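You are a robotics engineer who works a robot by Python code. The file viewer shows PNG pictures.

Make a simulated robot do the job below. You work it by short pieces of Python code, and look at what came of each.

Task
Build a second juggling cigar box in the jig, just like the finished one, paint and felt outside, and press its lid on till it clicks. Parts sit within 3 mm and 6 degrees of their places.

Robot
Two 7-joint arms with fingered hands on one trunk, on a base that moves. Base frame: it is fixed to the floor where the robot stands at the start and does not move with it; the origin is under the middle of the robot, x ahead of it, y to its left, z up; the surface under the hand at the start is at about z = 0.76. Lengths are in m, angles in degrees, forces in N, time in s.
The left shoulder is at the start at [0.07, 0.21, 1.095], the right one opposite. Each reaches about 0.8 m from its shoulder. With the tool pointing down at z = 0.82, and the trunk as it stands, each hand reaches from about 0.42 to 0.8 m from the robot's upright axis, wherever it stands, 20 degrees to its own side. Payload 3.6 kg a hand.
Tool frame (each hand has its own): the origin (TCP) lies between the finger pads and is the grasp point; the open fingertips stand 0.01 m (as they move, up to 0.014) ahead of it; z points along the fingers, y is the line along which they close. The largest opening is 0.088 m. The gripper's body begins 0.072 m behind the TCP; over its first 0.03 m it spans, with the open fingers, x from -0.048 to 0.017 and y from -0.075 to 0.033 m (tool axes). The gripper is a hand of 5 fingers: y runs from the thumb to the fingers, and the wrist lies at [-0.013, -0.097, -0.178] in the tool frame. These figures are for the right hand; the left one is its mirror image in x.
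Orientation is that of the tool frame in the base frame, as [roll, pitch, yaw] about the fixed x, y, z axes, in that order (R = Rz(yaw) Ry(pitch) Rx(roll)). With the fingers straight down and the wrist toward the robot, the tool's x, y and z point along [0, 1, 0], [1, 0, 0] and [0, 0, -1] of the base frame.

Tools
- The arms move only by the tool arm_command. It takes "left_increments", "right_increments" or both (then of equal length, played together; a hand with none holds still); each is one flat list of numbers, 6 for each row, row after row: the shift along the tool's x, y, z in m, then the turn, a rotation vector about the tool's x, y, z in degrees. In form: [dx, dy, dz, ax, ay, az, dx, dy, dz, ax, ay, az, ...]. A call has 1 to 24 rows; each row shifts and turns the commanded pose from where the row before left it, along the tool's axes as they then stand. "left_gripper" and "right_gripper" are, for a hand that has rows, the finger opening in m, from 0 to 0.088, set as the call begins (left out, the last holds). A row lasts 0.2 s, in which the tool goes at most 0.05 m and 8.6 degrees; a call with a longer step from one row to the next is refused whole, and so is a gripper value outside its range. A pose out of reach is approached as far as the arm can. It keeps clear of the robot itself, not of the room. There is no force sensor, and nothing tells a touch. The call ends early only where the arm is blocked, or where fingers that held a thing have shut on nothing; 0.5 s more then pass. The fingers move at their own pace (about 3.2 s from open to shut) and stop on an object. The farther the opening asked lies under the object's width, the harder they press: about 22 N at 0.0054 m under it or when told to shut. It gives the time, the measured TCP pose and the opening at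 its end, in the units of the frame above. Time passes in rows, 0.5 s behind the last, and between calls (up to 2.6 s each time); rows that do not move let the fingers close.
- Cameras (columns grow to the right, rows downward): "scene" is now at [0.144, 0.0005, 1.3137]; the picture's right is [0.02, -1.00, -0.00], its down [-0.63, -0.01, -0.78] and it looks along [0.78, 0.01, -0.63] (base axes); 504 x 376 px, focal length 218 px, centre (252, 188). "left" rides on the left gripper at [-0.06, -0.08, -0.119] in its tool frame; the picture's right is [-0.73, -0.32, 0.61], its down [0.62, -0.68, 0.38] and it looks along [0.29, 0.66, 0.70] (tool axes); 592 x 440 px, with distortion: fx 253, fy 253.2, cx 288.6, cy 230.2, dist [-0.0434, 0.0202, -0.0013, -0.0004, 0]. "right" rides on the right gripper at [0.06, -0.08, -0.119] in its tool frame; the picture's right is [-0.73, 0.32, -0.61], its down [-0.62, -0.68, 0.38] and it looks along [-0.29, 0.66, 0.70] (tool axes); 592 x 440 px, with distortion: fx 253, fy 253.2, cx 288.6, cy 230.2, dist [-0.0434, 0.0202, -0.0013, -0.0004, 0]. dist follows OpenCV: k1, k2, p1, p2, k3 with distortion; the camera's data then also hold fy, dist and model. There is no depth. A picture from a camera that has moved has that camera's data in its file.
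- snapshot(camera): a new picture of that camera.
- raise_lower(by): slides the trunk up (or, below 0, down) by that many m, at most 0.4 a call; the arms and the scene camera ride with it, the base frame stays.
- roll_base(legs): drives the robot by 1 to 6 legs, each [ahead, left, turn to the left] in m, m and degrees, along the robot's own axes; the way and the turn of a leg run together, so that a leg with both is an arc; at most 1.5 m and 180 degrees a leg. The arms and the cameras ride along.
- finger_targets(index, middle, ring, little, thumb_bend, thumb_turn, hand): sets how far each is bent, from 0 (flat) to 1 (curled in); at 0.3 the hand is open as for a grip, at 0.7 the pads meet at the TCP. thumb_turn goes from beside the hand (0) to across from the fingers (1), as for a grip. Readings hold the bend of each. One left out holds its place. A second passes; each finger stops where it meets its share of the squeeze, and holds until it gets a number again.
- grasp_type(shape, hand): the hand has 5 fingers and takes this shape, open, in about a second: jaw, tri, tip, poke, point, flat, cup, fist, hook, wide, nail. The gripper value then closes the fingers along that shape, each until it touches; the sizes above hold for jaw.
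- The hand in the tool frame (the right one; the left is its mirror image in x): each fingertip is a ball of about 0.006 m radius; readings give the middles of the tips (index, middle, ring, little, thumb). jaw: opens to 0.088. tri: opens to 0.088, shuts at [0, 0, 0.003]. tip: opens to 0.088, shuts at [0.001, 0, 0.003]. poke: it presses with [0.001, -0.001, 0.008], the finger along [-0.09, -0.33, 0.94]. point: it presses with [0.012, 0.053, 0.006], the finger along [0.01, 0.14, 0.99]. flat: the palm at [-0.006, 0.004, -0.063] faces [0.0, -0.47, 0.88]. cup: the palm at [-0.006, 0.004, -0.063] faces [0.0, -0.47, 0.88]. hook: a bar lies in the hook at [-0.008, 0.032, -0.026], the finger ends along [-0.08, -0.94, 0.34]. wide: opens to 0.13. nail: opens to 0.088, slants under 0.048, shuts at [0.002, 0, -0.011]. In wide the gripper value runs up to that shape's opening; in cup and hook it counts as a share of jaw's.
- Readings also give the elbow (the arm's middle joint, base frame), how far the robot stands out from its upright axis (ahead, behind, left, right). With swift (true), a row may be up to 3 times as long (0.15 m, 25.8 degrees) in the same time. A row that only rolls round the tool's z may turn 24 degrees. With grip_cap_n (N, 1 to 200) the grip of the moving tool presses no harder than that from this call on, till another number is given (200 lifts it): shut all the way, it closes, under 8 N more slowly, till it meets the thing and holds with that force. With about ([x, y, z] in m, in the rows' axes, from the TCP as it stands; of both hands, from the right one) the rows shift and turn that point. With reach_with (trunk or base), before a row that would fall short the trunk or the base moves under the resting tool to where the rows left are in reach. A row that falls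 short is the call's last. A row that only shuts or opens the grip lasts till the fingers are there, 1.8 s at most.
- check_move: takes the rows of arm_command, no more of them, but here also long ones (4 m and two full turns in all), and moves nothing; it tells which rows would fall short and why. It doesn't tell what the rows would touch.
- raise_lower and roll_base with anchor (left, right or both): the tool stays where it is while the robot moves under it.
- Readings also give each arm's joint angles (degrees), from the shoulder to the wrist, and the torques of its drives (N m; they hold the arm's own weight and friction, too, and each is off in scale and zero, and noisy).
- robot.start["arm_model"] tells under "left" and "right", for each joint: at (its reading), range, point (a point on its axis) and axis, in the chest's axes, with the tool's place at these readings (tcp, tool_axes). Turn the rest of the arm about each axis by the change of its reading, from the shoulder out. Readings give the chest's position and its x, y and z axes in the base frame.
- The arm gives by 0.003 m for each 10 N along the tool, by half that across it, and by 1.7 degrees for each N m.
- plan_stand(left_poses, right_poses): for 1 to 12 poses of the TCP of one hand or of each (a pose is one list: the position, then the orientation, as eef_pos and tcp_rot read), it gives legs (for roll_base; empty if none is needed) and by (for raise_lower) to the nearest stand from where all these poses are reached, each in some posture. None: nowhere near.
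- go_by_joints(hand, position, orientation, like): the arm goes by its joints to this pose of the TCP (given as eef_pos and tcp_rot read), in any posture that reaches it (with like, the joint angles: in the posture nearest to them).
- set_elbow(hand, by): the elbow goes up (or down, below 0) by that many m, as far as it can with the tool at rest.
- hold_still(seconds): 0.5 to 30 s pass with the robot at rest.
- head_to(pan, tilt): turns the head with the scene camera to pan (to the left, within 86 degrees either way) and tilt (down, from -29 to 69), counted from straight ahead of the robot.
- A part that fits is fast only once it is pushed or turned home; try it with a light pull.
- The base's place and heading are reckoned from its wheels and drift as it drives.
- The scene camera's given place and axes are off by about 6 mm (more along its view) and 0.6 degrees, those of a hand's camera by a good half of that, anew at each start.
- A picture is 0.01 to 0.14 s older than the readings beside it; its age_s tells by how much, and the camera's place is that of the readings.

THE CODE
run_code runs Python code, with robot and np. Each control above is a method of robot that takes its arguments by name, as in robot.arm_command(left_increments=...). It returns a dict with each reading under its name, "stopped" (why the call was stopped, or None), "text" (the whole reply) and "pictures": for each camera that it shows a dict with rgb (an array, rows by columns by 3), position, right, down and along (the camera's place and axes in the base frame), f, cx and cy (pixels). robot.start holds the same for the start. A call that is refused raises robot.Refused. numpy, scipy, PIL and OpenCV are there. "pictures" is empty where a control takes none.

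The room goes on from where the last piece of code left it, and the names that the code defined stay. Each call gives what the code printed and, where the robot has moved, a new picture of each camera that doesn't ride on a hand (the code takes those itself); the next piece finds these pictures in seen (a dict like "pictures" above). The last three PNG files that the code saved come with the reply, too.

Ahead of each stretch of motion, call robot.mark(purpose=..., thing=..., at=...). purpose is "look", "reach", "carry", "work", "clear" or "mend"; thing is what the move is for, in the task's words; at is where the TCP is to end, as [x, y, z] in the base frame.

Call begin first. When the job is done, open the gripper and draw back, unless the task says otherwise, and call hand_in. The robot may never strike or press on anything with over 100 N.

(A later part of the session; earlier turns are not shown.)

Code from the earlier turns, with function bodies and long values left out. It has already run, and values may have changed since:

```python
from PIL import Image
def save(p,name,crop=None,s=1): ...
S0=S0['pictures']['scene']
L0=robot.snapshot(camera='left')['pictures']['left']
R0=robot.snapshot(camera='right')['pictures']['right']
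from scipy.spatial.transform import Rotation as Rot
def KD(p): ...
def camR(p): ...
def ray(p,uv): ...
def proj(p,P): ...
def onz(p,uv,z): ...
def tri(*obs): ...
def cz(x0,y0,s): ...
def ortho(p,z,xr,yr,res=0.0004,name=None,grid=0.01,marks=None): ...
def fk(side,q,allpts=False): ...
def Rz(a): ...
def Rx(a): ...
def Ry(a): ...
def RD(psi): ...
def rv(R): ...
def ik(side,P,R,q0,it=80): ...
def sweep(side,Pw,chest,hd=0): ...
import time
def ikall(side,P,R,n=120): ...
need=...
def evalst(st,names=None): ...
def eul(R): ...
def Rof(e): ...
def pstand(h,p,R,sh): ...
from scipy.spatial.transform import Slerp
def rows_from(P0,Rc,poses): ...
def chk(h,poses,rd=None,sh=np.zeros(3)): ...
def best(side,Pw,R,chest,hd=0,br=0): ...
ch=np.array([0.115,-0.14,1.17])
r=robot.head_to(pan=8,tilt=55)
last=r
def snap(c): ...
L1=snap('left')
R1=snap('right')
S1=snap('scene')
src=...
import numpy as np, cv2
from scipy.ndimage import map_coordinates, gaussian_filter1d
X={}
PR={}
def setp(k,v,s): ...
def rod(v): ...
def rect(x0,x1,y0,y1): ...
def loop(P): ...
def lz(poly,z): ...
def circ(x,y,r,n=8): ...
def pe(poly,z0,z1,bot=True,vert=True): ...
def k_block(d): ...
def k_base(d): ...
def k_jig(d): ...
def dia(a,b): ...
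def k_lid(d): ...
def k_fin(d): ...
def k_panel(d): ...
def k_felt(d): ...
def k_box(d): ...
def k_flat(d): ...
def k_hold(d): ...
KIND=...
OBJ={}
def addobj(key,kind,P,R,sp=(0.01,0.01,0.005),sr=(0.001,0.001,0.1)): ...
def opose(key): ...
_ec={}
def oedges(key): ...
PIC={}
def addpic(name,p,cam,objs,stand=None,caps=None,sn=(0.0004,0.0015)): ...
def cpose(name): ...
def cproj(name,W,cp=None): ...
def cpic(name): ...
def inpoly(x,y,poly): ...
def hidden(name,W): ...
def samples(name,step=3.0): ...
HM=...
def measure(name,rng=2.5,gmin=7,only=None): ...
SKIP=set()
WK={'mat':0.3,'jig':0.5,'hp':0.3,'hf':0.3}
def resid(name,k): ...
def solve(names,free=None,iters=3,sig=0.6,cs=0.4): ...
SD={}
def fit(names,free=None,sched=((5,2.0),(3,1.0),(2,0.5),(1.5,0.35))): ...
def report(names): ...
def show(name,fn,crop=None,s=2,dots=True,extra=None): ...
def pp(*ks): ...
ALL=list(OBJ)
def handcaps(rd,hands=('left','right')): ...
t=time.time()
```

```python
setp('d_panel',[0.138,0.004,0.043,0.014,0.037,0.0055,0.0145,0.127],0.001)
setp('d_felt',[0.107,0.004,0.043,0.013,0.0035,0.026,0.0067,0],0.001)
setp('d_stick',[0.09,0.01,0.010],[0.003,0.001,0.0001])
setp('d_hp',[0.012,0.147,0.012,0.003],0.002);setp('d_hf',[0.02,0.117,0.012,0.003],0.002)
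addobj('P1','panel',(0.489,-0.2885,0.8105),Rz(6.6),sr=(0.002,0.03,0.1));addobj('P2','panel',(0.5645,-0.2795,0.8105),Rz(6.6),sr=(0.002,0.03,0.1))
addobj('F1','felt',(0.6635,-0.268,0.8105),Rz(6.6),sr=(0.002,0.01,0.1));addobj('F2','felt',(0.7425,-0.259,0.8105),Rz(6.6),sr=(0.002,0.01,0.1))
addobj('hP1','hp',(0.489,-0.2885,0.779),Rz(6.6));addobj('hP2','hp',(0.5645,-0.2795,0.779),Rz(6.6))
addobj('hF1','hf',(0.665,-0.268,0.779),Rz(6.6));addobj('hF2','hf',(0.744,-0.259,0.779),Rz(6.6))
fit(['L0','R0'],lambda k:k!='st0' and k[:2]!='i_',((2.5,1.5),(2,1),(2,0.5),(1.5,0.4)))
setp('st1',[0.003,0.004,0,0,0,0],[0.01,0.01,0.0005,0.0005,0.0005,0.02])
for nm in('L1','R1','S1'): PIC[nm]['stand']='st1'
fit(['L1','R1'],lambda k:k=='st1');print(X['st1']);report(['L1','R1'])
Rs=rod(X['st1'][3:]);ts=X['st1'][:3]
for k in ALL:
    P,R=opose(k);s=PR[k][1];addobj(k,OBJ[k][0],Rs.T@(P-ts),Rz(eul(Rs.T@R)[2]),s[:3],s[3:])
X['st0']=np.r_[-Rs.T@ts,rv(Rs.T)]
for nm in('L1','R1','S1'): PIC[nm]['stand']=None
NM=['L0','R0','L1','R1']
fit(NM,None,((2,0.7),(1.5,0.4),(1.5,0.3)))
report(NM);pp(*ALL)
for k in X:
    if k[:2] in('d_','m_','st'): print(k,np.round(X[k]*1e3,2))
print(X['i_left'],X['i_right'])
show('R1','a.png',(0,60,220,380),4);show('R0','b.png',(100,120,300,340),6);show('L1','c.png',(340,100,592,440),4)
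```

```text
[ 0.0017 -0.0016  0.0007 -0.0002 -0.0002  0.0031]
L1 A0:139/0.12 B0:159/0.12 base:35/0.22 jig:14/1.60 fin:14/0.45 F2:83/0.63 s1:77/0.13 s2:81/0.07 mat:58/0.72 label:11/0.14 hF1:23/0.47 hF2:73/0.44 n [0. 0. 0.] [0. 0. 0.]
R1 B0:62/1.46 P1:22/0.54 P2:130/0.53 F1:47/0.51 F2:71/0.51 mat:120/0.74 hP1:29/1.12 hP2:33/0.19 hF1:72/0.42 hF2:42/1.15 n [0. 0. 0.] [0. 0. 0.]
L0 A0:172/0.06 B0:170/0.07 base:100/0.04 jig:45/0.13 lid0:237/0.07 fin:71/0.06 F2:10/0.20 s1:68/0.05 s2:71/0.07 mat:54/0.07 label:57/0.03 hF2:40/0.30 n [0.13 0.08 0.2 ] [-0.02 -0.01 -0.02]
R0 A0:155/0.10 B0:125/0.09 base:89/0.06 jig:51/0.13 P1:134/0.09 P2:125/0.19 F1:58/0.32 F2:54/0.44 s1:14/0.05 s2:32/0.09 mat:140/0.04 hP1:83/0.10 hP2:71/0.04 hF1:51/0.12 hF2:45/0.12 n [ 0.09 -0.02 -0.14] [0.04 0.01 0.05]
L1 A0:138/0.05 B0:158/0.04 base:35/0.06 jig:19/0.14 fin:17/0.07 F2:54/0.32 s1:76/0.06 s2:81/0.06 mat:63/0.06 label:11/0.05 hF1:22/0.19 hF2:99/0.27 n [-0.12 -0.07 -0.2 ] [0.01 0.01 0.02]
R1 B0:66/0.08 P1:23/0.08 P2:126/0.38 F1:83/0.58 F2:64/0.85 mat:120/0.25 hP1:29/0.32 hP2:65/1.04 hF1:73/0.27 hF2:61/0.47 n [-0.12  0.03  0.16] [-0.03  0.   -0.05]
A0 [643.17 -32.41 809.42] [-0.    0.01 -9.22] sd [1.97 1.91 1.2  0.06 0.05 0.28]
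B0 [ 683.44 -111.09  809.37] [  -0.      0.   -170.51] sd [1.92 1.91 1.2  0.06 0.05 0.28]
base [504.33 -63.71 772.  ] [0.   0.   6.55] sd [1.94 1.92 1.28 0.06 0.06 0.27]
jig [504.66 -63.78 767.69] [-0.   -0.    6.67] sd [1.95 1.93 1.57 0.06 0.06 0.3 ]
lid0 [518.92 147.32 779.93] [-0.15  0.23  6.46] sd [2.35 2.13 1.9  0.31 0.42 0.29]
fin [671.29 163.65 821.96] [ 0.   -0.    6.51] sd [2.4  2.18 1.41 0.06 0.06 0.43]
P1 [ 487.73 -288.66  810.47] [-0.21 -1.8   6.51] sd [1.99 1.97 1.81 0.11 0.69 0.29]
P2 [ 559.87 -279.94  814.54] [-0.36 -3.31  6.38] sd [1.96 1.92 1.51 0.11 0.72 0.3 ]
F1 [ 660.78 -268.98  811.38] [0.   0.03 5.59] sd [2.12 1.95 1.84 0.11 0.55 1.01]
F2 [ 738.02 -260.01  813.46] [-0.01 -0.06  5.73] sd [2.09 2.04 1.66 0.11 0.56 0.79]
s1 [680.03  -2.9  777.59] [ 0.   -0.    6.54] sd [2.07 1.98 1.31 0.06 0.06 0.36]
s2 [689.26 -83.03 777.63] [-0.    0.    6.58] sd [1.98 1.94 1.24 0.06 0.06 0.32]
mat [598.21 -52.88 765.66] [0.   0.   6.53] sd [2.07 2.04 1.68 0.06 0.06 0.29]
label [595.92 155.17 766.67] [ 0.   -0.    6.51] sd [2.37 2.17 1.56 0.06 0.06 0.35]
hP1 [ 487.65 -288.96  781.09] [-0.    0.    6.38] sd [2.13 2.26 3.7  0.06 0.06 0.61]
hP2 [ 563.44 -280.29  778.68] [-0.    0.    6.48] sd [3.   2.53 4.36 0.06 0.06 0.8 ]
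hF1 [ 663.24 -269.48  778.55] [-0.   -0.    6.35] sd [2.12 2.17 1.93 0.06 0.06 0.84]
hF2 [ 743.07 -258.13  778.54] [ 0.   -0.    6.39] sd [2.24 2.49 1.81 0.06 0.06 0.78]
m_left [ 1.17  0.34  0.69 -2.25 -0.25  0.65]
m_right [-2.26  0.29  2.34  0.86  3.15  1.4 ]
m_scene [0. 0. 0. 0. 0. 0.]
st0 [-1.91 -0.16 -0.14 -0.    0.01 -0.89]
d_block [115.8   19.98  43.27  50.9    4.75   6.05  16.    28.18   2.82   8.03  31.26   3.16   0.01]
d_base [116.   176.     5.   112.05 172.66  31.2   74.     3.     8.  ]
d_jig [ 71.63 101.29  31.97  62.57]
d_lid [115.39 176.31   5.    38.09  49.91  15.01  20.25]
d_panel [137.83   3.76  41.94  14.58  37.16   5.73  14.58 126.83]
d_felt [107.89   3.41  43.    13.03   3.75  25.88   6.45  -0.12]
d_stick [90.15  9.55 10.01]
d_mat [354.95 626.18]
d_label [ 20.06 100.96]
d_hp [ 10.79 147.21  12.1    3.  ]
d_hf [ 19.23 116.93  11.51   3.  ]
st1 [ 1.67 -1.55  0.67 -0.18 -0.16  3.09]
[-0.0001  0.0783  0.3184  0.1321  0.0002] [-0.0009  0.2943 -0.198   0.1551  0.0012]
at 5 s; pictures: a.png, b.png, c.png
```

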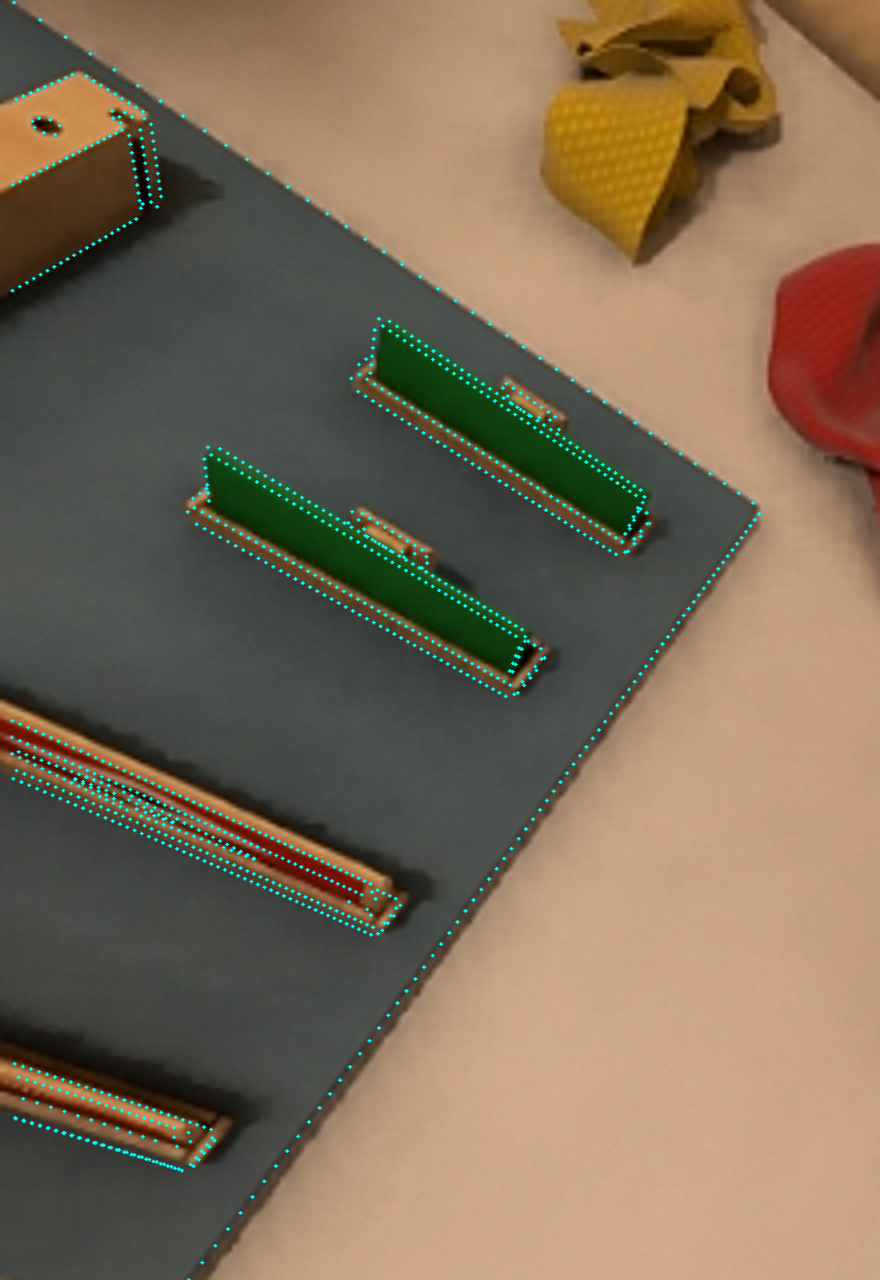

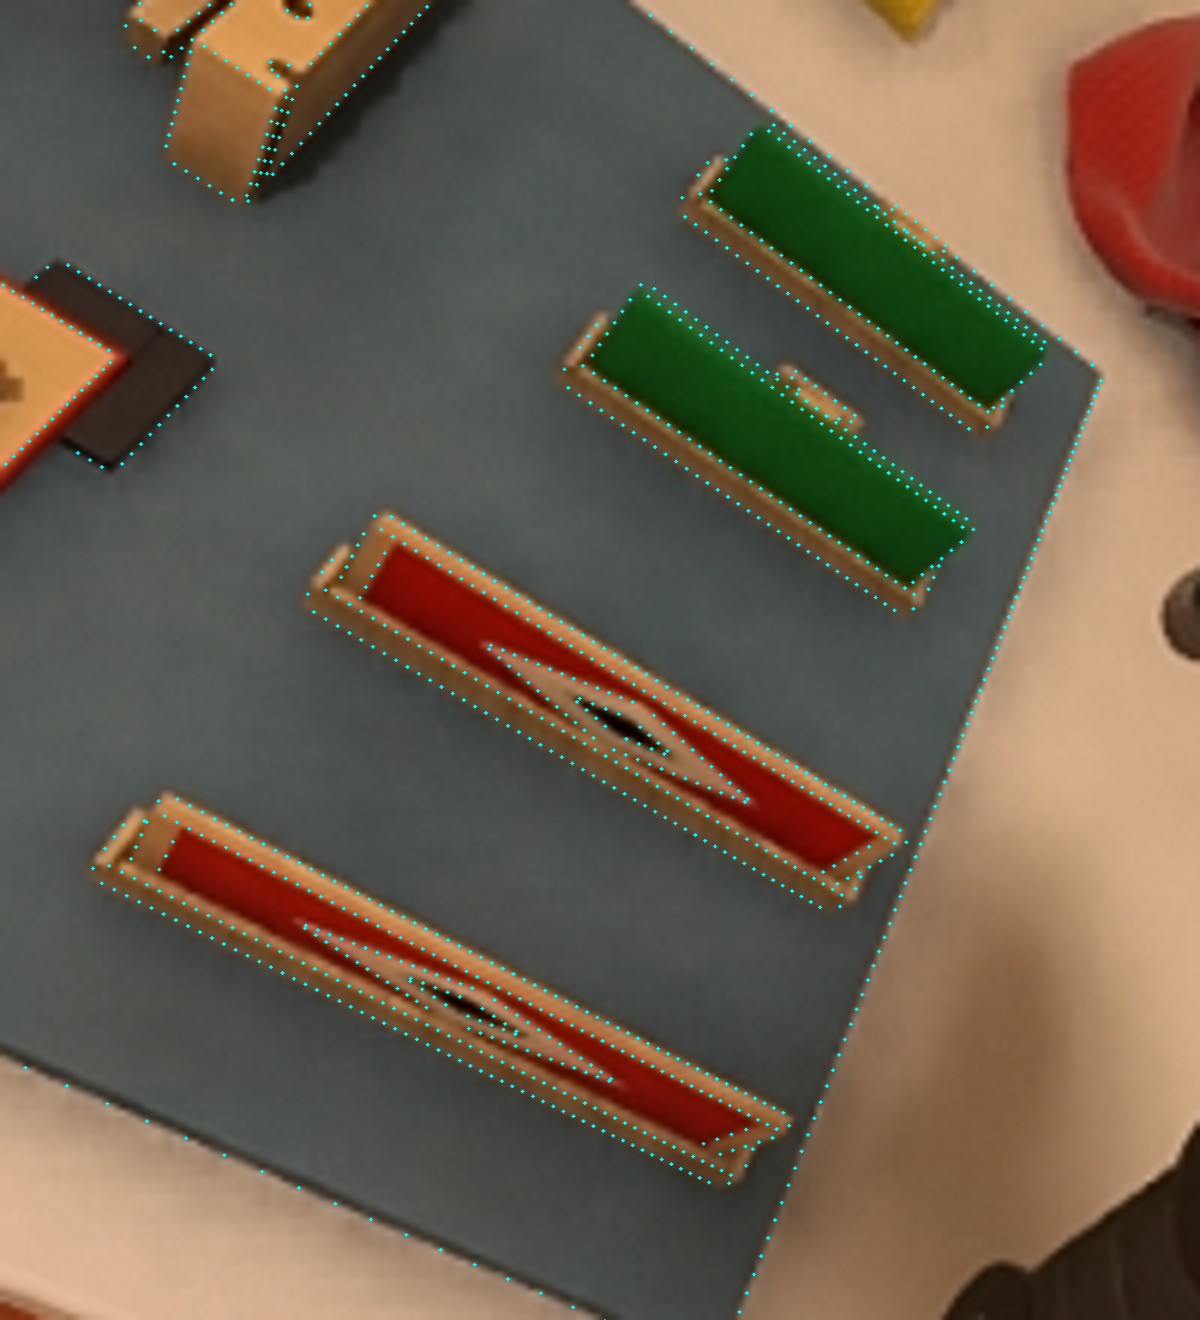

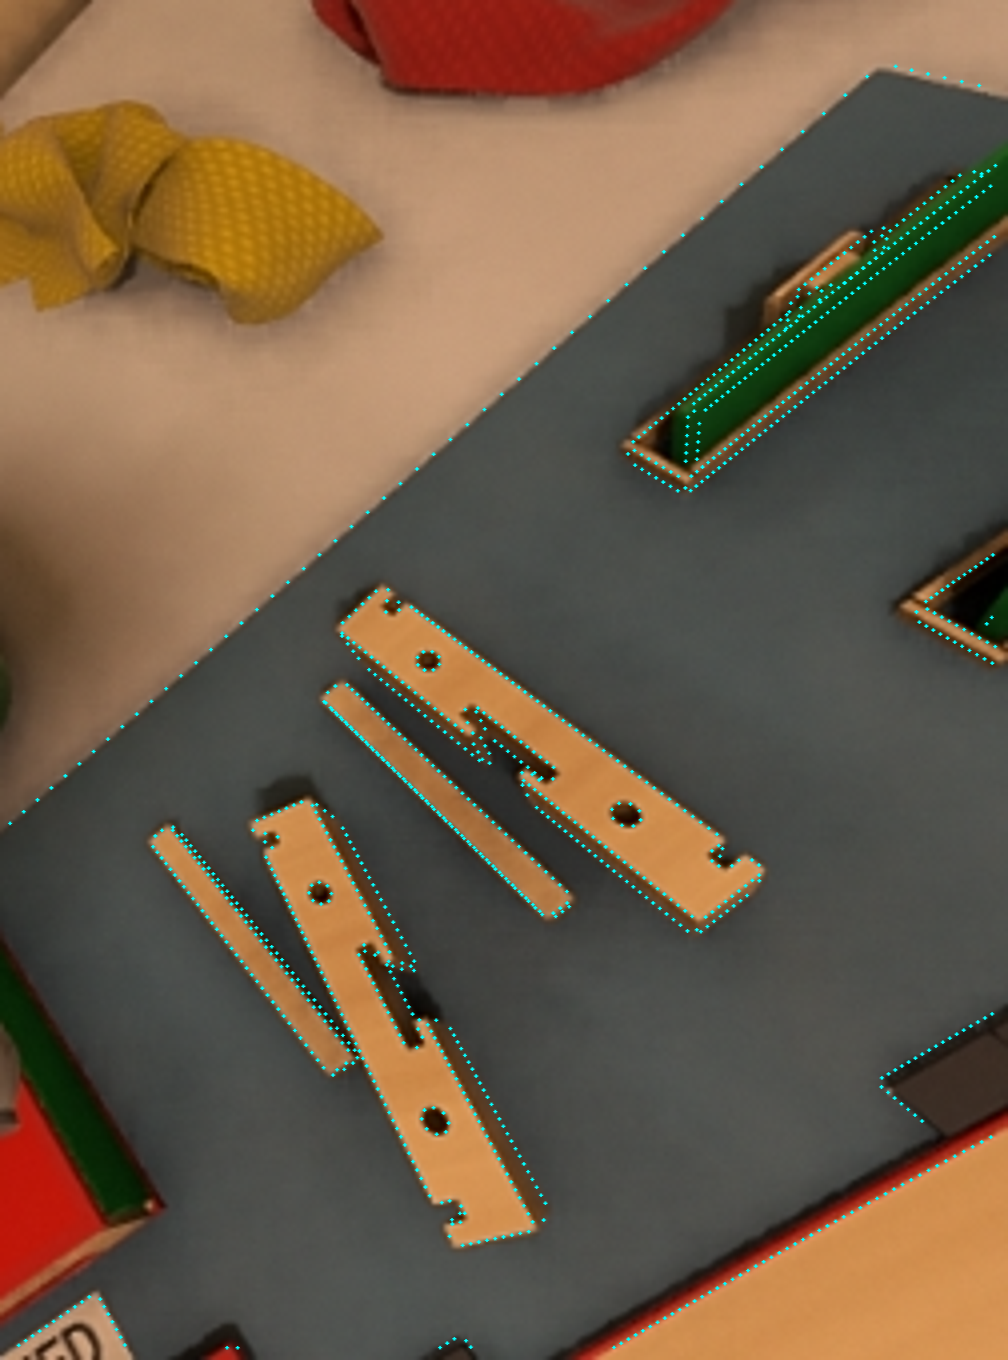

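```python
SKIP.update(['panel','felt','hp','hf'])
fit(NM,None,((2,0.5),(1.5,0.3)));pp('A0','B0','base')
CMD={h:(np.array(last[h+'_eef_pos']),Rof(last[h+'_tcp_rot'])) for h in('left','right')}
def meas(h,rd=None):
    rd=rd or last; return np.array(rd[h+'_eef_pos']),Rof(rd[h+'_tcp_rot'])
def mkpath(start,wps,v=0.035,w=7.5,n=None,blend=0.8,ease=True):
    Ps=np.array([start[0]]+[p for p,R in wps],float);Rs=Rot.from_matrix(np.array([start[1]]+[R for p,R in wps]))
    vs=np.ones(len(wps))*np.array(v)
    d=[max(np.linalg.norm(Ps[i+1]-Ps[i])/vs[i],np.degrees((Rs[i].inv()*Rs[i+1]).magnitude())/w,1e-3) for i in range(len(wps))]
    s=np.r_[0,np.cumsum(d)];S=s[-1];b=blend if ease else 1e-3
    N=n or max(1,int(np.ceil(S+2*b-0.3)));sl=Slerp(s,Rs);out=[]
    for u in np.linspace(-b,S+b,N+1)[1:]:
        uu=np.clip(u+np.linspace(-b,b,15),0,S)
        out.append((np.array([np.interp(uu,s,Ps[:,i]).mean() for i in range(3)]),sl(uu).mean().as_matrix()))
    return out
def brief(r,hs=('left','right')):
    print('t',r['t'],'stopped',r['stopped'],'chest',r['chest position'])
    for h in hs:
        P,R=meas(h,r);print(h,P,r[h+'_tcp_rot'],'w',r[h+'_width'],'err mm',np.round((P-CMD[h][0])*1e3,1),'deg',np.round(np.degrees(rv(R@CMD[h][1].T)),2),'\n   q',r[h+'_joint angles'],'tq',r[h+'_joint torques'],'\n   tips',r[h+'_fingertips'])
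def run(paths,grip=None,check=True,**kw):
    global last
    a={h+'_increments':rows_from(*CMD[h],p) for h,p in paths.items()}
    if check:
        t=robot.check_move(**a)['text']
        if 'fall short' in t: print(t);raise RuntimeError('would fall short')
    for h,g in (grip or {}).items(): a[h+'_gripper']=g
    r=robot.arm_command(**a,**kw);last=r
    for h,p in paths.items(): CMD[h]=p[-1]
    brief(r,paths)
    if r['stopped']: print(r['text'])
    return r
def go(h,wps,g=None,v=0.035,w=7.5,n=None,blend=0.8,ease=True,**kw):
    p=mkpath(CMD[h],wps,v,w,n,blend,ease)
    return run({h:p},None if g is None else {h:g},**kw)
def mark(p,t,at): robot.mark(purpose=p,thing=t,at=[float(v) for v in at])
CUR=list(ALL);RDG={}
def take(nm,cam,objs=None):
    addpic(nm,snap(cam),cam,objs or CUR,None,handcaps(last));RDG[nm]=last
PB,RB=opose('B0')
gB=PB+RB@np.array([0.014,0,-0.0145]);print(gB)
psiB=eul(RB)[2]+90
mark('reach','left end block',gB)
go('left',[(gB+[0,0,0.06],RD(psiB))],g=0.042)
take('L2','left');show('L2','a.png')
```

```text
A0 [643.12 -32.45 810.14] [ 0.    0.   -9.17] sd [2.24 2.22 1.44 0.06 0.05 0.29]
B0 [ 683.42 -111.01  810.06] [  -0.     -0.   -170.47] sd [2.24 2.23 1.46 0.06 0.05 0.29]
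base [504.49 -63.92 772.97] [-0.    0.    6.62] sd [2.23 2.22 1.52 0.06 0.06 0.28]
[ 0.6696 -0.1133  0.7956]
t 8.7 stopped None chest [0.1158, -0.1431, 1.1672]
left [ 0.6685 -0.1126  0.8552] [180.0, 0.2, 9.5] w 0.0413 err mm [-1.1  0.7 -0.4] deg [-0.03  0.2  -0.03] 
   q [71.9, 27.3, -85.6, 76.4, 98.8, -51.9, -40.8] tq [14.22, 0.13, 4.46, 0.43, 0.1, 0.41, -0.04] 
   tips [[-0.0056, 0.0276, 0.0028], [0.0089, 0.0272, 0.0042], [0.0233, 0.0268, -0.0002], [0.0357, 0.0297, -0.0103], [0.0, -0.0277, 0.0019]]
at 9 s; pictures: scene, a.png
```

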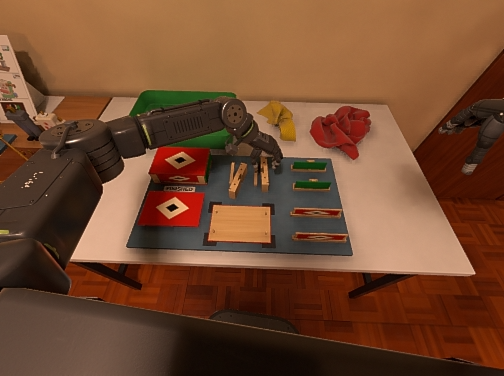

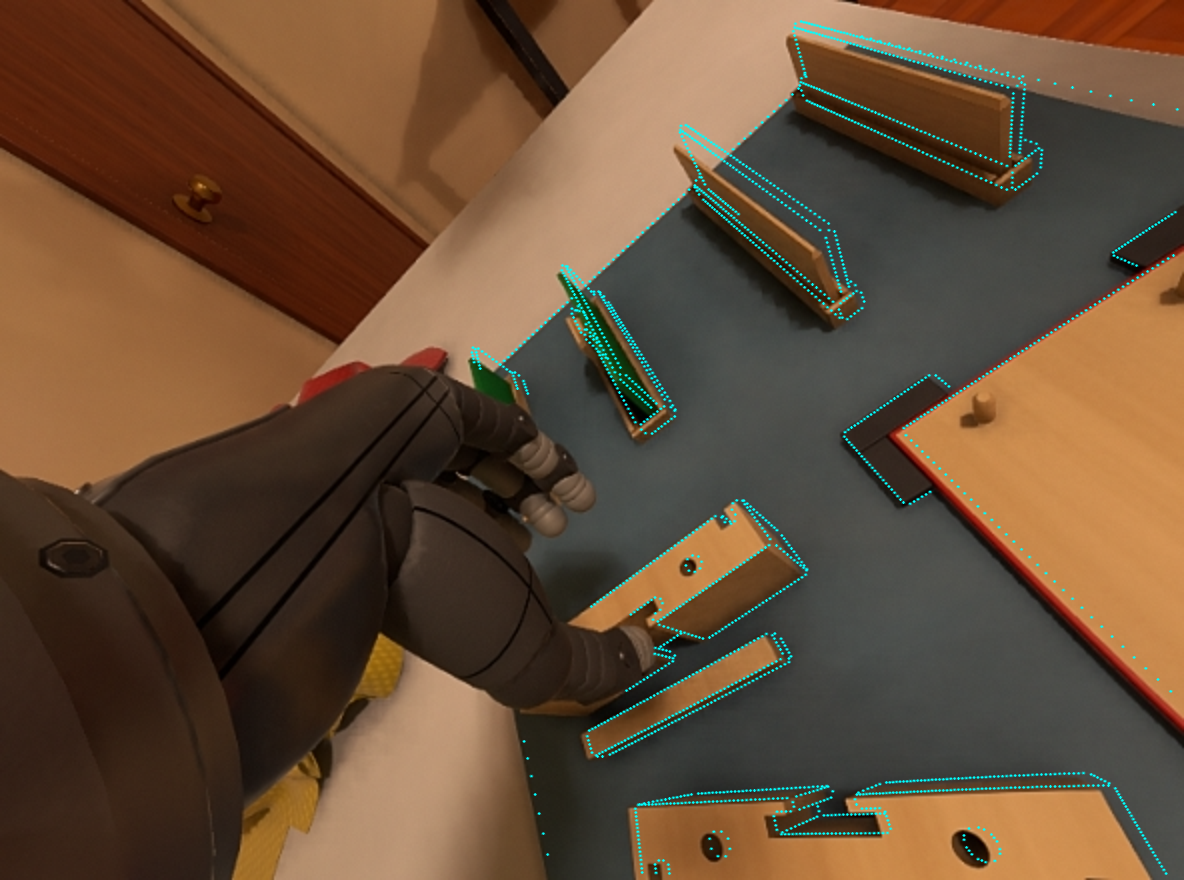

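```python
hx=0.03126
PIC['L2']['pts']=[('A0',(-hx,0,0),np.array([970,847])/2,1),('A0',(hx,0,0),np.array([712,846])/2,1),('B0',(hx,0,0),np.array([688,567])/2,1),('base',(0.056,-0.0863,0),np.array([902,437])/2,1),('A0',(-0.0579,-0.01,0),np.array([1104,791])/2,1)]
NM.append('L2')
solve(NM,None,3);PIC['L2']['pts']=[]
fit(NM,None,((3,1.0),(2,0.5),(1.5,0.3),(1.5,0.3)))
report(NM);pp('A0','B0','base','lid0','fin','mat','label')
for k in('m_left','m_right','d_block','d_base'): print(k,np.round(X[k]*1e3,2),np.round(SD[k]*1e3,2))
print(X['i_left'],X['i_right'])
show('L2','a.png')
```

```text
L0 A0:171/0.06 B0:170/0.07 base:102/0.03 jig:45/0.07 lid0:237/0.06 fin:71/0.06 s1:69/0.05 s2:70/0.07 mat:54/0.05 label:57/0.03 n [0.2  0.07 0.1 ] [-0.02  0.02  0.02]
R0 A0:155/0.08 B0:126/0.10 base:89/0.05 jig:52/0.14 s1:14/0.04 s2:31/0.09 mat:144/0.05 n [-0.   -0.09 -0.02] [ 0.03 -0.    0.03]
L1 A0:139/0.06 B0:158/0.04 base:35/0.06 jig:19/0.10 fin:14/0.05 s1:77/0.06 s2:81/0.06 mat:64/0.10 label:11/0.05 n [-0.22 -0.06 -0.1 ] [ 0.01 -0.03  0.01]
R1 B0:66/0.06 mat:120/0.28 n [-0.01  0.09  0.05] [-0.03  0.01 -0.02]
L2 A0:214/0.09 B0:116/0.04 base:82/0.05 jig:56/0.15 s2:88/0.06 mat:57/0.05 n [ 0.04 -0.03 -0.  ] [ 0.01  0.   -0.03]
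A0 [644.78 -33.56 810.12] [ 0.   0.  -9.2] sd [0.62 0.64 1.41 0.05 0.05 0.27]
B0 [ 685.   -112.12  810.12] [  -0.      0.   -170.53] sd [0.69 0.73 1.42 0.05 0.05 0.28]
base [506.19 -64.89 772.83] [ 0.   -0.    6.58] sd [0.7  0.82 1.44 0.06 0.06 0.27]
lid0 [520.8  145.89 780.01] [-0.18  0.2   6.49] sd [1.2  0.98 1.97 0.31 0.42 0.3 ]
fin [672.77 162.18 822.5 ] [0.   0.   6.53] sd [1.27 0.95 1.53 0.06 0.06 0.43]
mat [600.2  -54.05 765.88] [ 0.   -0.    6.59] sd [0.85 0.95 1.64 0.06 0.06 0.29]
label [597.62 153.65 767.2 ] [ 0.   -0.    6.55] sd [1.22 0.95 1.67 0.06 0.06 0.35]
m_left [ 1.63 -0.95  0.83 -0.31 -0.91 -0.19] [1.07 0.86 1.17 3.11 2.88 3.36]
m_right [-1.08 -0.07  2.66 -0.05  3.34  1.44] [1.98 1.64 1.97 3.81 3.37 3.66]
d_block [115.68  20.07  43.16  50.83   4.61   6.02  16.07  28.17   2.93   8.03  31.2    3.19   0.02] [0.35 0.11 0.36 0.19 0.24 0.16 0.24 0.23 0.11 0.06 0.11 0.06 0.07]
d_base [116.   176.     5.   112.02 172.49  31.2   74.     3.     8.  ] [2.   2.   2.   0.45 0.49 2.   2.   2.   2.  ]
[-0.0002  0.0272  0.21    0.0814  0.    ] [-0.      0.142   0.0961  0.0721  0.001 ]
at 9 s; pictures: a.png
```

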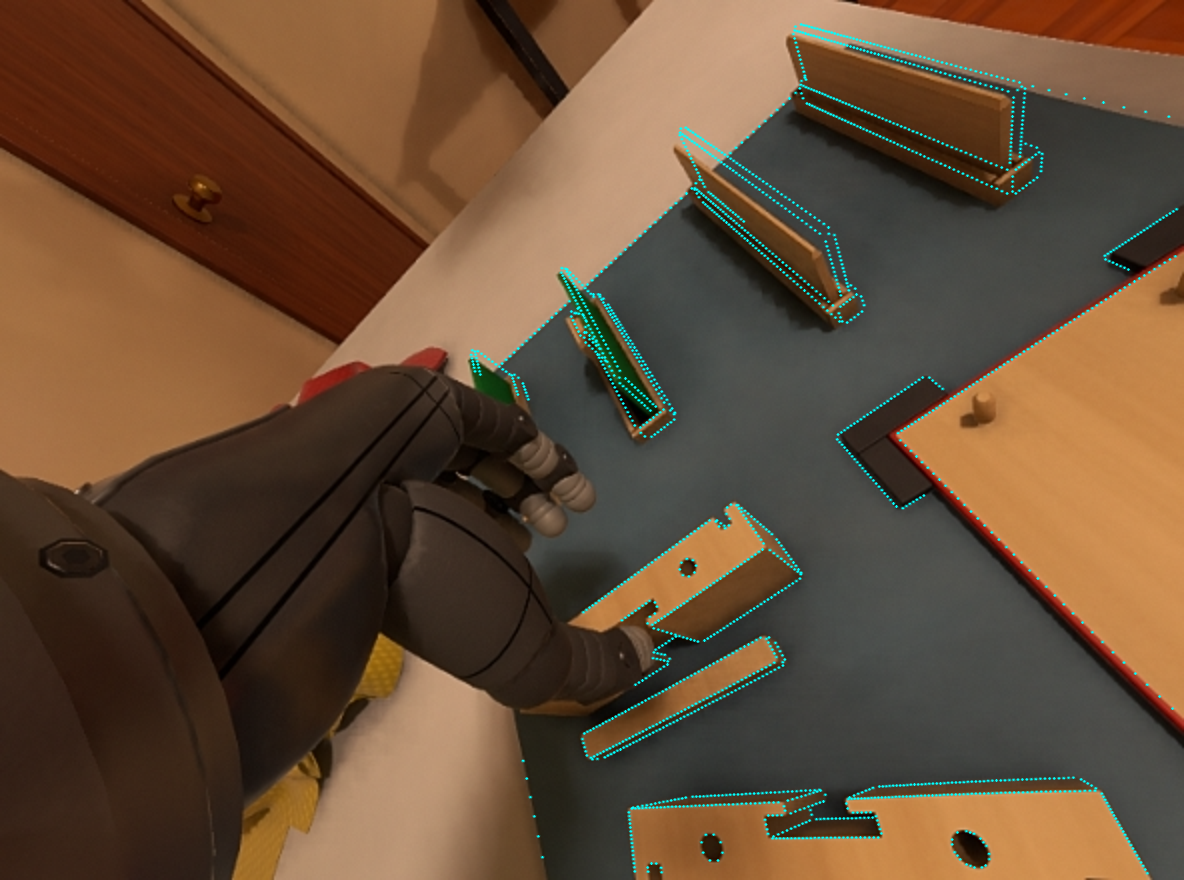

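```python
PB,RB=opose('B0')
gB=PB+RB@np.array([0.0145,0,-0.0155]);psiB=eul(RB)[2]+90
off=meas('left')[0]-CMD['left'][0]
mark('reach','left end block',gB)
go('left',[(gB-off,RD(psiB))],g=0.036,v=0.02)
def grip(h,g,n=1,**kw): return run({h:[CMD[h]]*n},{h:g},check=False,**kw)
grip('left',0.0)
P,R=opose('B0');addobj('B1','block',P,R,sr=(0.05,0.05,0.1));CUR[CUR.index('B0')]='B1'
take('L3','left')
fit(['L3'],lambda k:k in('n_L3','B1'));report(['L3']);pp('B0','B1');show('L3','a.png');print(last['left_bend'])
```

```text
t 10.2 stopped None chest [0.1168, -0.1443, 1.1705]
left [ 0.6707 -0.1151  0.7948] [180.0, 0.2, 9.5] w 0.0358 err mm [-1.1  0.1 -0.2] deg [-0.03  0.2   0.03] 
   q [65.8, 23.4, -86.2, 68.0, 99.0, -47.9, -48.1] tq [13.86, -0.84, 4.87, -0.01, 0.22, 0.47, -0.01] 
   tips [[-0.0051, 0.0238, 0.0025], [0.0084, 0.0249, 0.0019], [0.0234, 0.0251, -0.0006], [0.0359, 0.0259, -0.01], [-0.0007, -0.0249, 0.0023]]
t 11.9 stopped None chest [0.1169, -0.1443, 1.1705]
left [ 0.6708 -0.1151  0.7946] [180.0, 0.2, 9.5] w 0.014 err mm [-1.   0.1 -0.4] deg [-0.03  0.2   0.03] 
   q [65.8, 23.4, -86.2, 68.0, 98.9, -47.9, -48.1] tq [14.95, -0.23, 4.27, 0.96, 0.27, 0.36, 0.07] 
   tips [[-0.0057, 0.0128, 0.0034], [0.0085, 0.0122, 0.0025], [0.0231, 0.0108, -0.0002], [0.0349, 0.0096, -0.0101], [-0.0019, -0.0139, 0.0025]]
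L3 A0:218/0.09 B1:32/0.29 base:36/0.03 jig:52/0.58 s2:115/0.09 mat:46/0.12 n [ 0.58 -0.45  0.91] [-0.02  0.04 -0.  ]
B0 [ 685.   -112.12  810.12] [  -0.      0.   -170.53] sd [0.69 0.73 1.42 0.05 0.05 0.28]
B1 [ 684.56 -116.49  808.13] [  -0.74    0.72 -178.46] sd [0.46 1.1  1.45 1.38 0.78 1.27]
[0.63, 0.65, 0.66, 0.69, 0.62, 1.0]
at 12 s; pictures: scene, a.png
```

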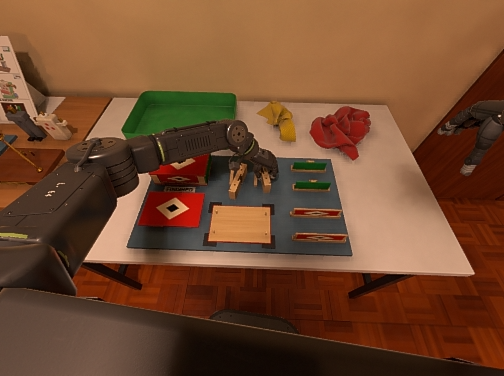

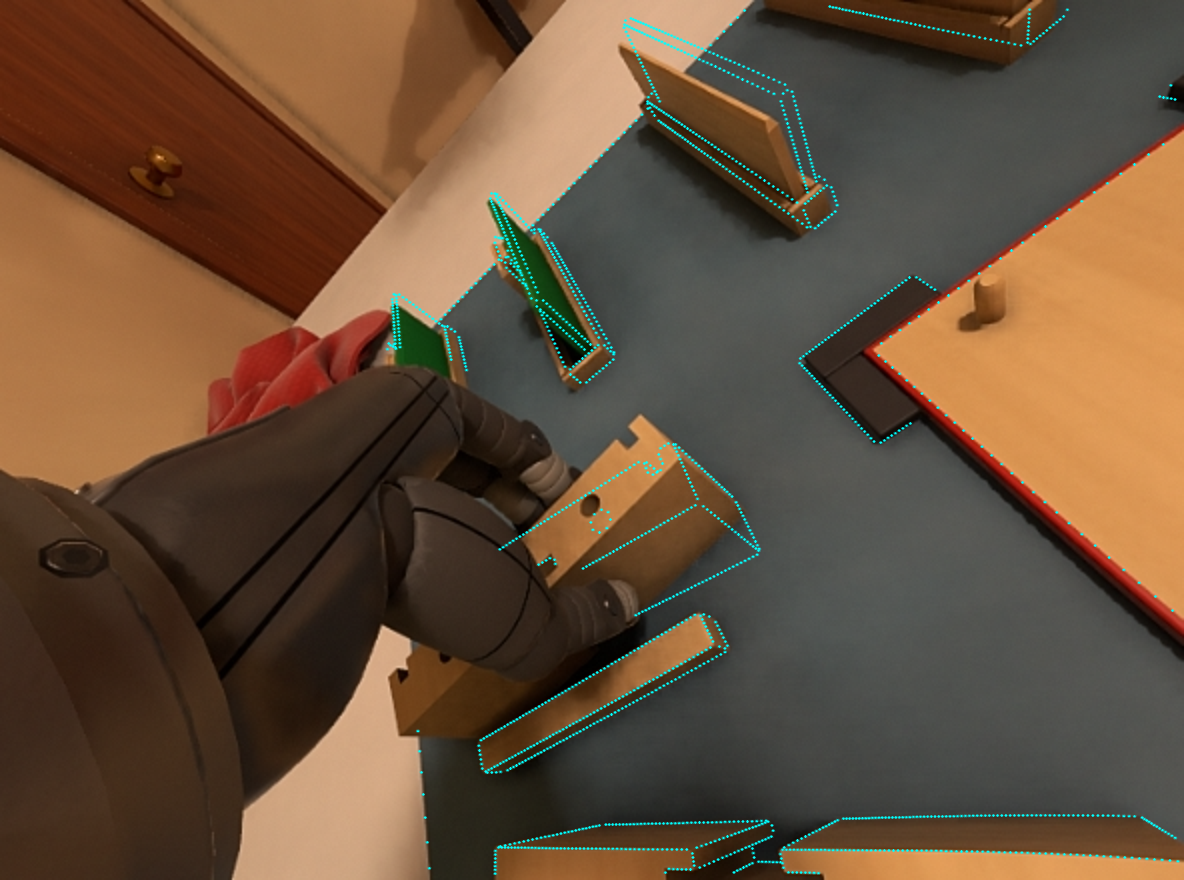

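```python
def initpts(nm,key,pts,s=2,o=(0,0)):
    PIC[nm]['obs'].pop(key,None)
    PIC[nm]['pts']=[(key,p,np.array(uv)/s+o,1) for p,uv in pts];solve([nm],lambda k:k==key,6);
    P,R=opose(key);print('pt res',[np.round(cproj(nm,R@np.array(p)+P)[0]-uv,1) for k,p,uv,w in PIC[nm]['pts']]);PIC[nm]['pts']=[]
P,R=opose('B0');addobj('B1','block',P,R,sr=(0.2,0.2,0.3))
initpts('L3','B1',[((hx,0,0),(590,505)),((0.058,0.01,0),(640,414)),((0.058,-0.01,0),(676,453)),((0.058,-0.01,-0.043),(741,520)),((-0.058,-0.01,0),(399,735)),((-0.058,0.01,0),(389,680))])
fit(['L3'],lambda k:k in('n_L3','B1'),((2,1),(1.5,0.3)));report(['L3']);pp('B0','B1');
P,R=meas('left');tips=np.array(last['left_fingertips'])@R.T+P
show('L3','a.png',(180,190,400,390),5,extra=tips);show('L3','b.png',(180,190,400,390),5,dots=False)
Pb,Rb=opose('B1');print((tips-Pb)@Rb)
```

```text
pt res [array([ 0.1, -0.7]), array([-0.5,  2. ]), array([0.2, 0.1]), array([ 0.8, -1.4]), array([-0.7,  0.4]), array([ 0.2, -0.5])]
L3 A0:218/0.09 base:36/0.03 jig:52/0.58 s2:115/0.09 mat:46/0.13 B1:127/0.07 n [ 0.57 -0.45  0.91] [-0.02  0.04 -0.01]
B0 [ 685.   -112.12  810.12] [  -0.      0.   -170.53] sd [0.69 0.73 1.42 0.05 0.05 0.28]
B1 [ 683.64 -112.12  810.33] [  -0.51   -0.05 -162.34] sd [0.15 0.19 0.3  0.39 0.27 0.2 ]
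[[ 0.0206  0.011  -0.019 ]
 [ 0.0064  0.0124 -0.0182]
 [-0.0082  0.0131 -0.0155]
 [-0.0201  0.0135 -0.0056]
 [ 0.013  -0.0149 -0.0184]]
at 12 s; pictures: a.png, b.png
```

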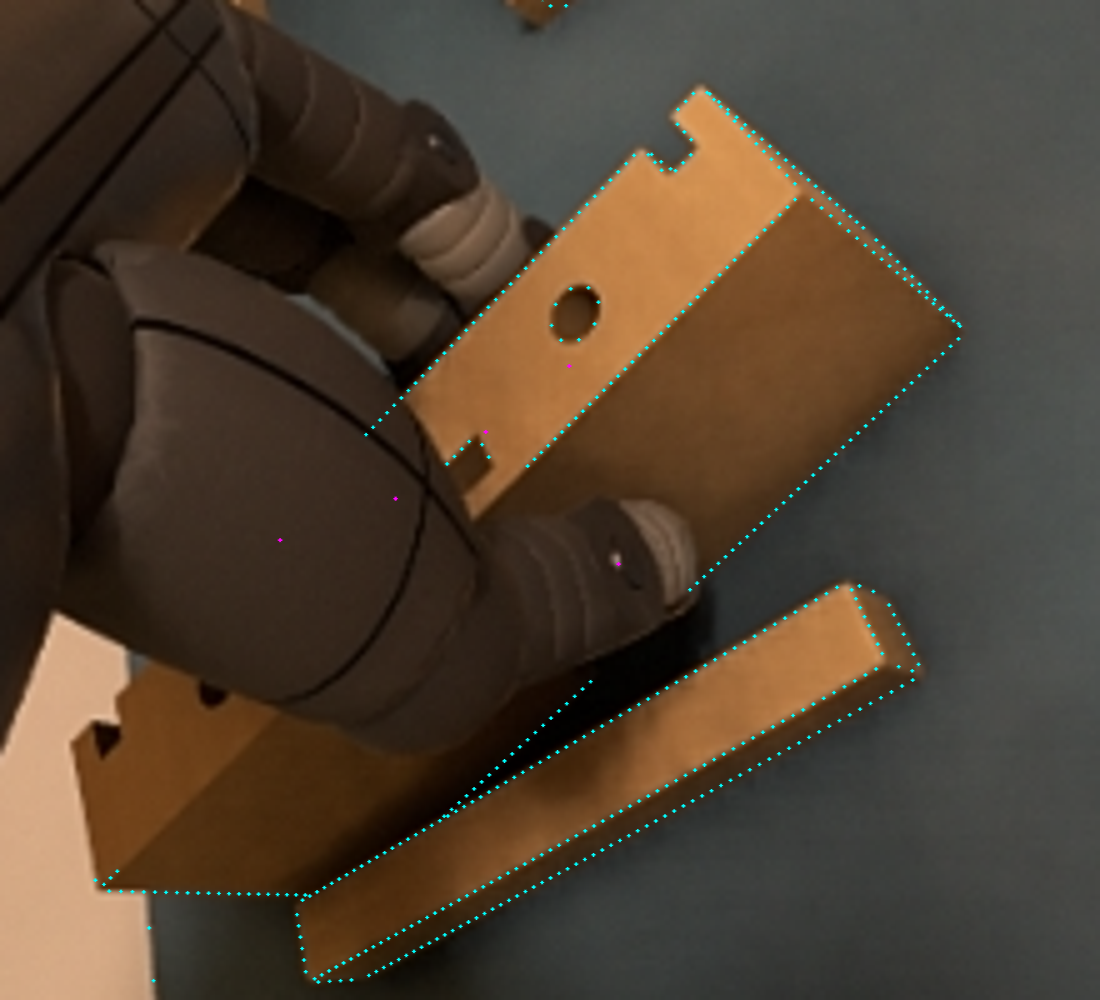

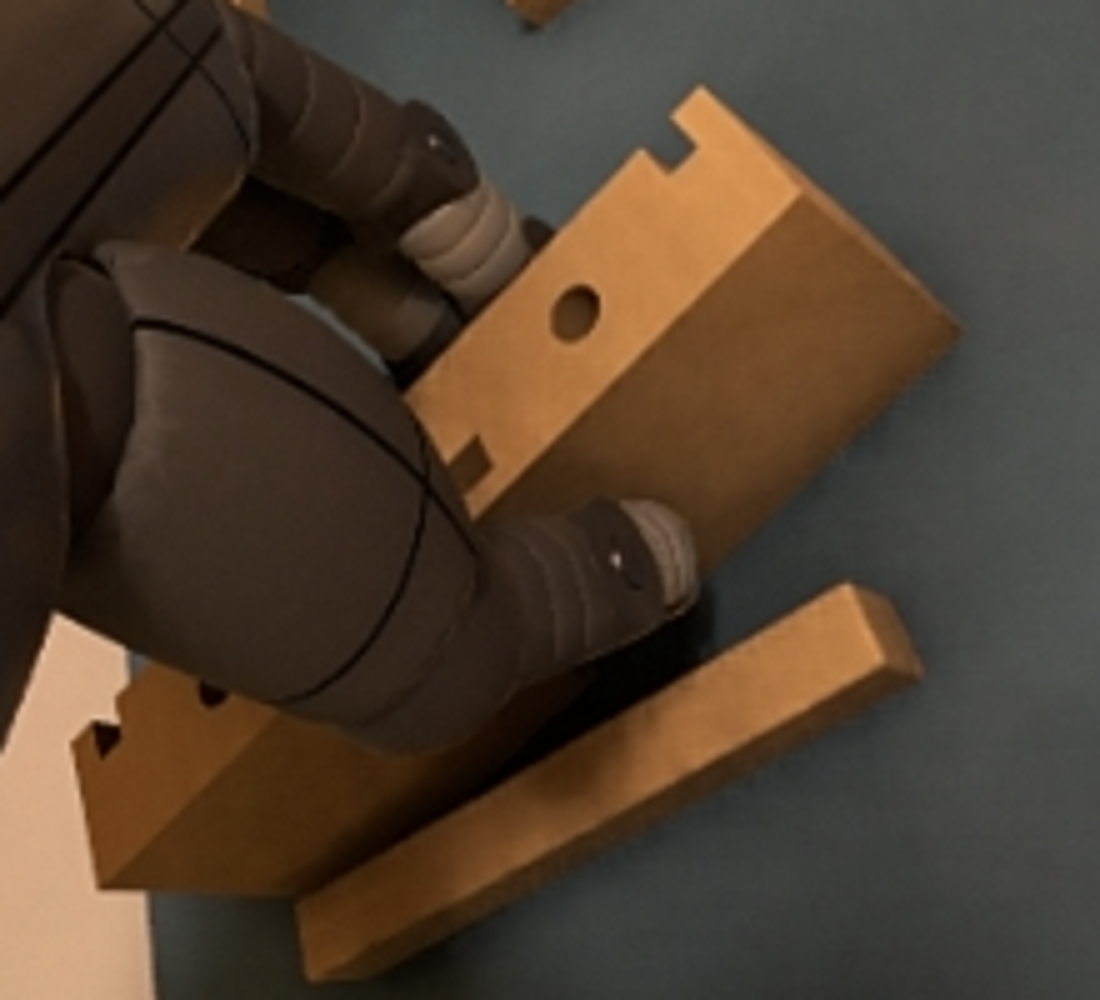

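```python
def pegpts(sx,sy,px=0.0312,py=0.074,h=0.010,hs=0.008,r=0.003,rt=0.0018):
    P,R=opose('base');a=np.linspace(0,2*np.pi,12,endpoint=False)
    pts=np.concatenate([np.c_[sx*px+rr*np.cos(a),sy*py+rr*np.sin(a),np.full(12,z)] for rr,z in((r,0),(r,hs),(rt,h))])
    return pts@R.T+P
def tiles(items,fn,half=14,s=14,cols=3):
    ims=[]
    for nm,pts in items:
        c=np.round(cproj(nm,pts).mean(0)).astype(int);im=show(nm,None,(c[0]-half,c[1]-half,c[0]+half,c[1]+half),s,False,pts);cv2.putText(im,nm,(5,20),0,0.6,(255,255,255),1);ims.append(im)
    while len(ims)%cols: ims.append(ims[0]*0)
    Image.fromarray(np.vstack([np.hstack(ims[i:i+cols]) for i in range(0,len(ims),cols)])).save(fn)
tiles([('L0',pegpts(1,1)),('R0',pegpts(1,-1)),('R0',pegpts(-1,-1)),('L2',pegpts(1,-1)),('L3',pegpts(1,-1)),('L2',pegpts(-1,-1))],'a.png')
```

```text
at 12 s; pictures: a.png
```

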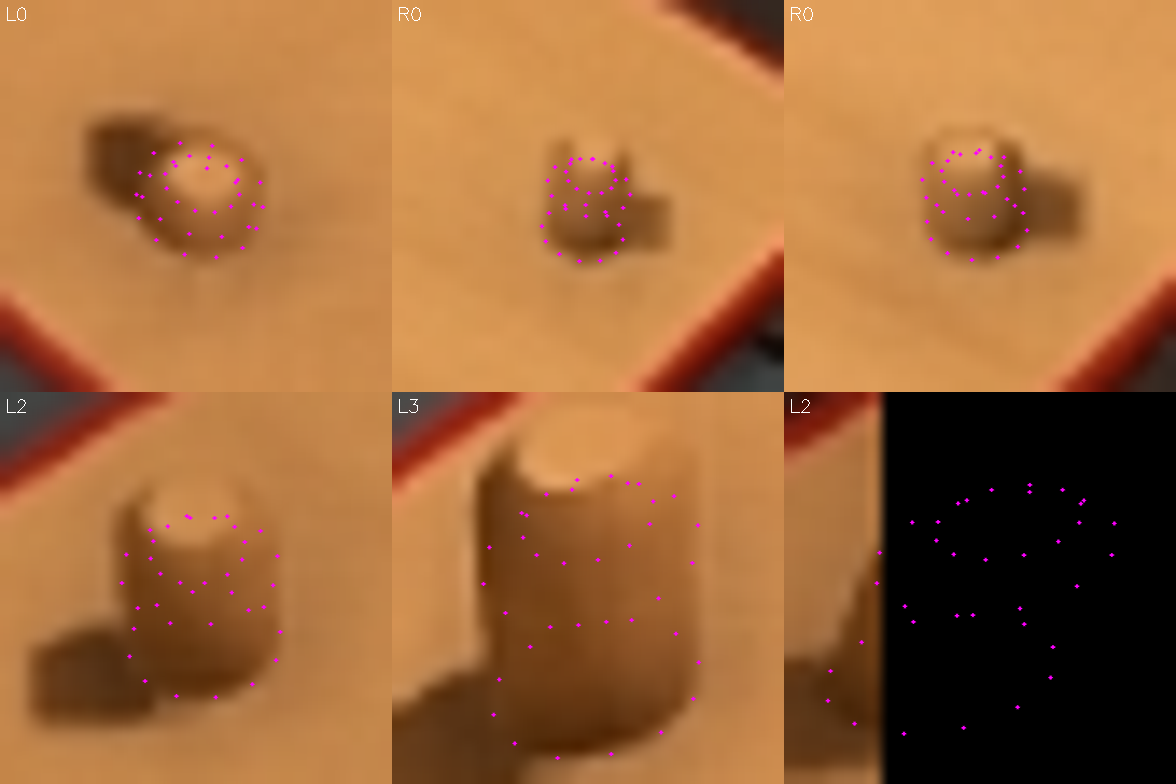

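```python
def pg(sx,sy): return pegpts(sx,sy,h=0.014,hs=0.012)
tiles([('L0',pg(1,1)),('R0',pg(1,-1)),('R0',pg(-1,-1)),('L2',pg(1,-1)),('L3',pg(1,-1))],'b.png',half=18,s=10)
def toolfor(h,key,Pt,Rt):
    # commanded tool pose that brings the held part (now at pose key) to (Pt,Rt)
    Po,Ro=opose(key) if isinstance(key,str) else key;Pc,Rc=CMD[h];D=Rt@Ro.T
    return Pt+D@(Pc-Po),D@Rc
def inbase(p,yaw=0):
    P,R=opose('base');return P+R@np.array(p),R@Rz(yaw)
def rel(key,Pt,Rt):
    Po,Ro=opose(key);Rb=opose('base')[1];print(key,'off target mm',np.round(Rb.T@(Po-Pt)*1e3,2),'deg',np.round(Rb.T@np.degrees(rv(Ro@Rt.T)),2),'sd',np.round(SD[key]*[1e3,1e3,1e3,57,57,57],2))
UP=np.array([0,0,1.])
tB=inbase((0,0.074,0.043),180)
Ph,Rh=toolfor('left','B1',tB[0]+0.020*UP,tB[1])
mark('carry','left end block',Ph-0.02*UP)
P0,R0_=CMD['left']
go('left',[(P0+0.065*UP,R0_),(Ph+0.038*UP,Rh),(Ph,Rh)],v=[0.02,0.035,0.015])
def newpose(old,new,P,R,sr=(0.2,0.2,0.3)):
    addobj(new,OBJ[old][0],P,R,sp=(0.02,0.02,0.02),sr=sr);CUR[CUR.index(old)]=new
newpose('B1','B2',tB[0]+0.02*UP,tB[1])
take('L4','left')
fit(['L4'],lambda k:k in('n_L4','B2'));report(['L4']);rel('B2',*tB);show('L4','a.png',extra=np.r_[pg(-1,1),pg(1,1),pg(1,-1),pg(-1,-1)])
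```

```text
t 15.1 stopped None chest [0.1147, -0.1439, 1.1692]
left [0.484  0.0096 0.8223] [179.4, 0.2, -1.8] w 0.0129 err mm [-1.5  1.9  1.8] deg [-0.09  0.33 -0.19] 
   q [62.3, 62.5, -90.7, 117.0, 95.3, -45.1, -49.3] tq [8.94, 2.29, 4.18, 0.44, 0.23, 0.55, 0.0] 
   tips [[-0.0057, 0.0128, 0.0034], [0.008, 0.0125, 0.0028], [0.0231, 0.0108, -0.0002], [0.0349, 0.0096, -0.0101], [0.0, -0.015, 0.0022]]
L4 A0:19/0.44 B2:89/0.35 base:98/0.10 jig:72/0.79 lid0:68/0.20 s1:80/0.09 mat:51/0.91 n [ 0.92 -1.8   0.08] [ 0.2   0.05 -0.03]
B2 off target mm [-0.78 -1.03 21.09] deg [-1.08 -0.3   2.16] sd [0.39 0.55 0.65 0.51 0.7  0.62]
at 15 s; pictures: scene, b.png, a.png
```

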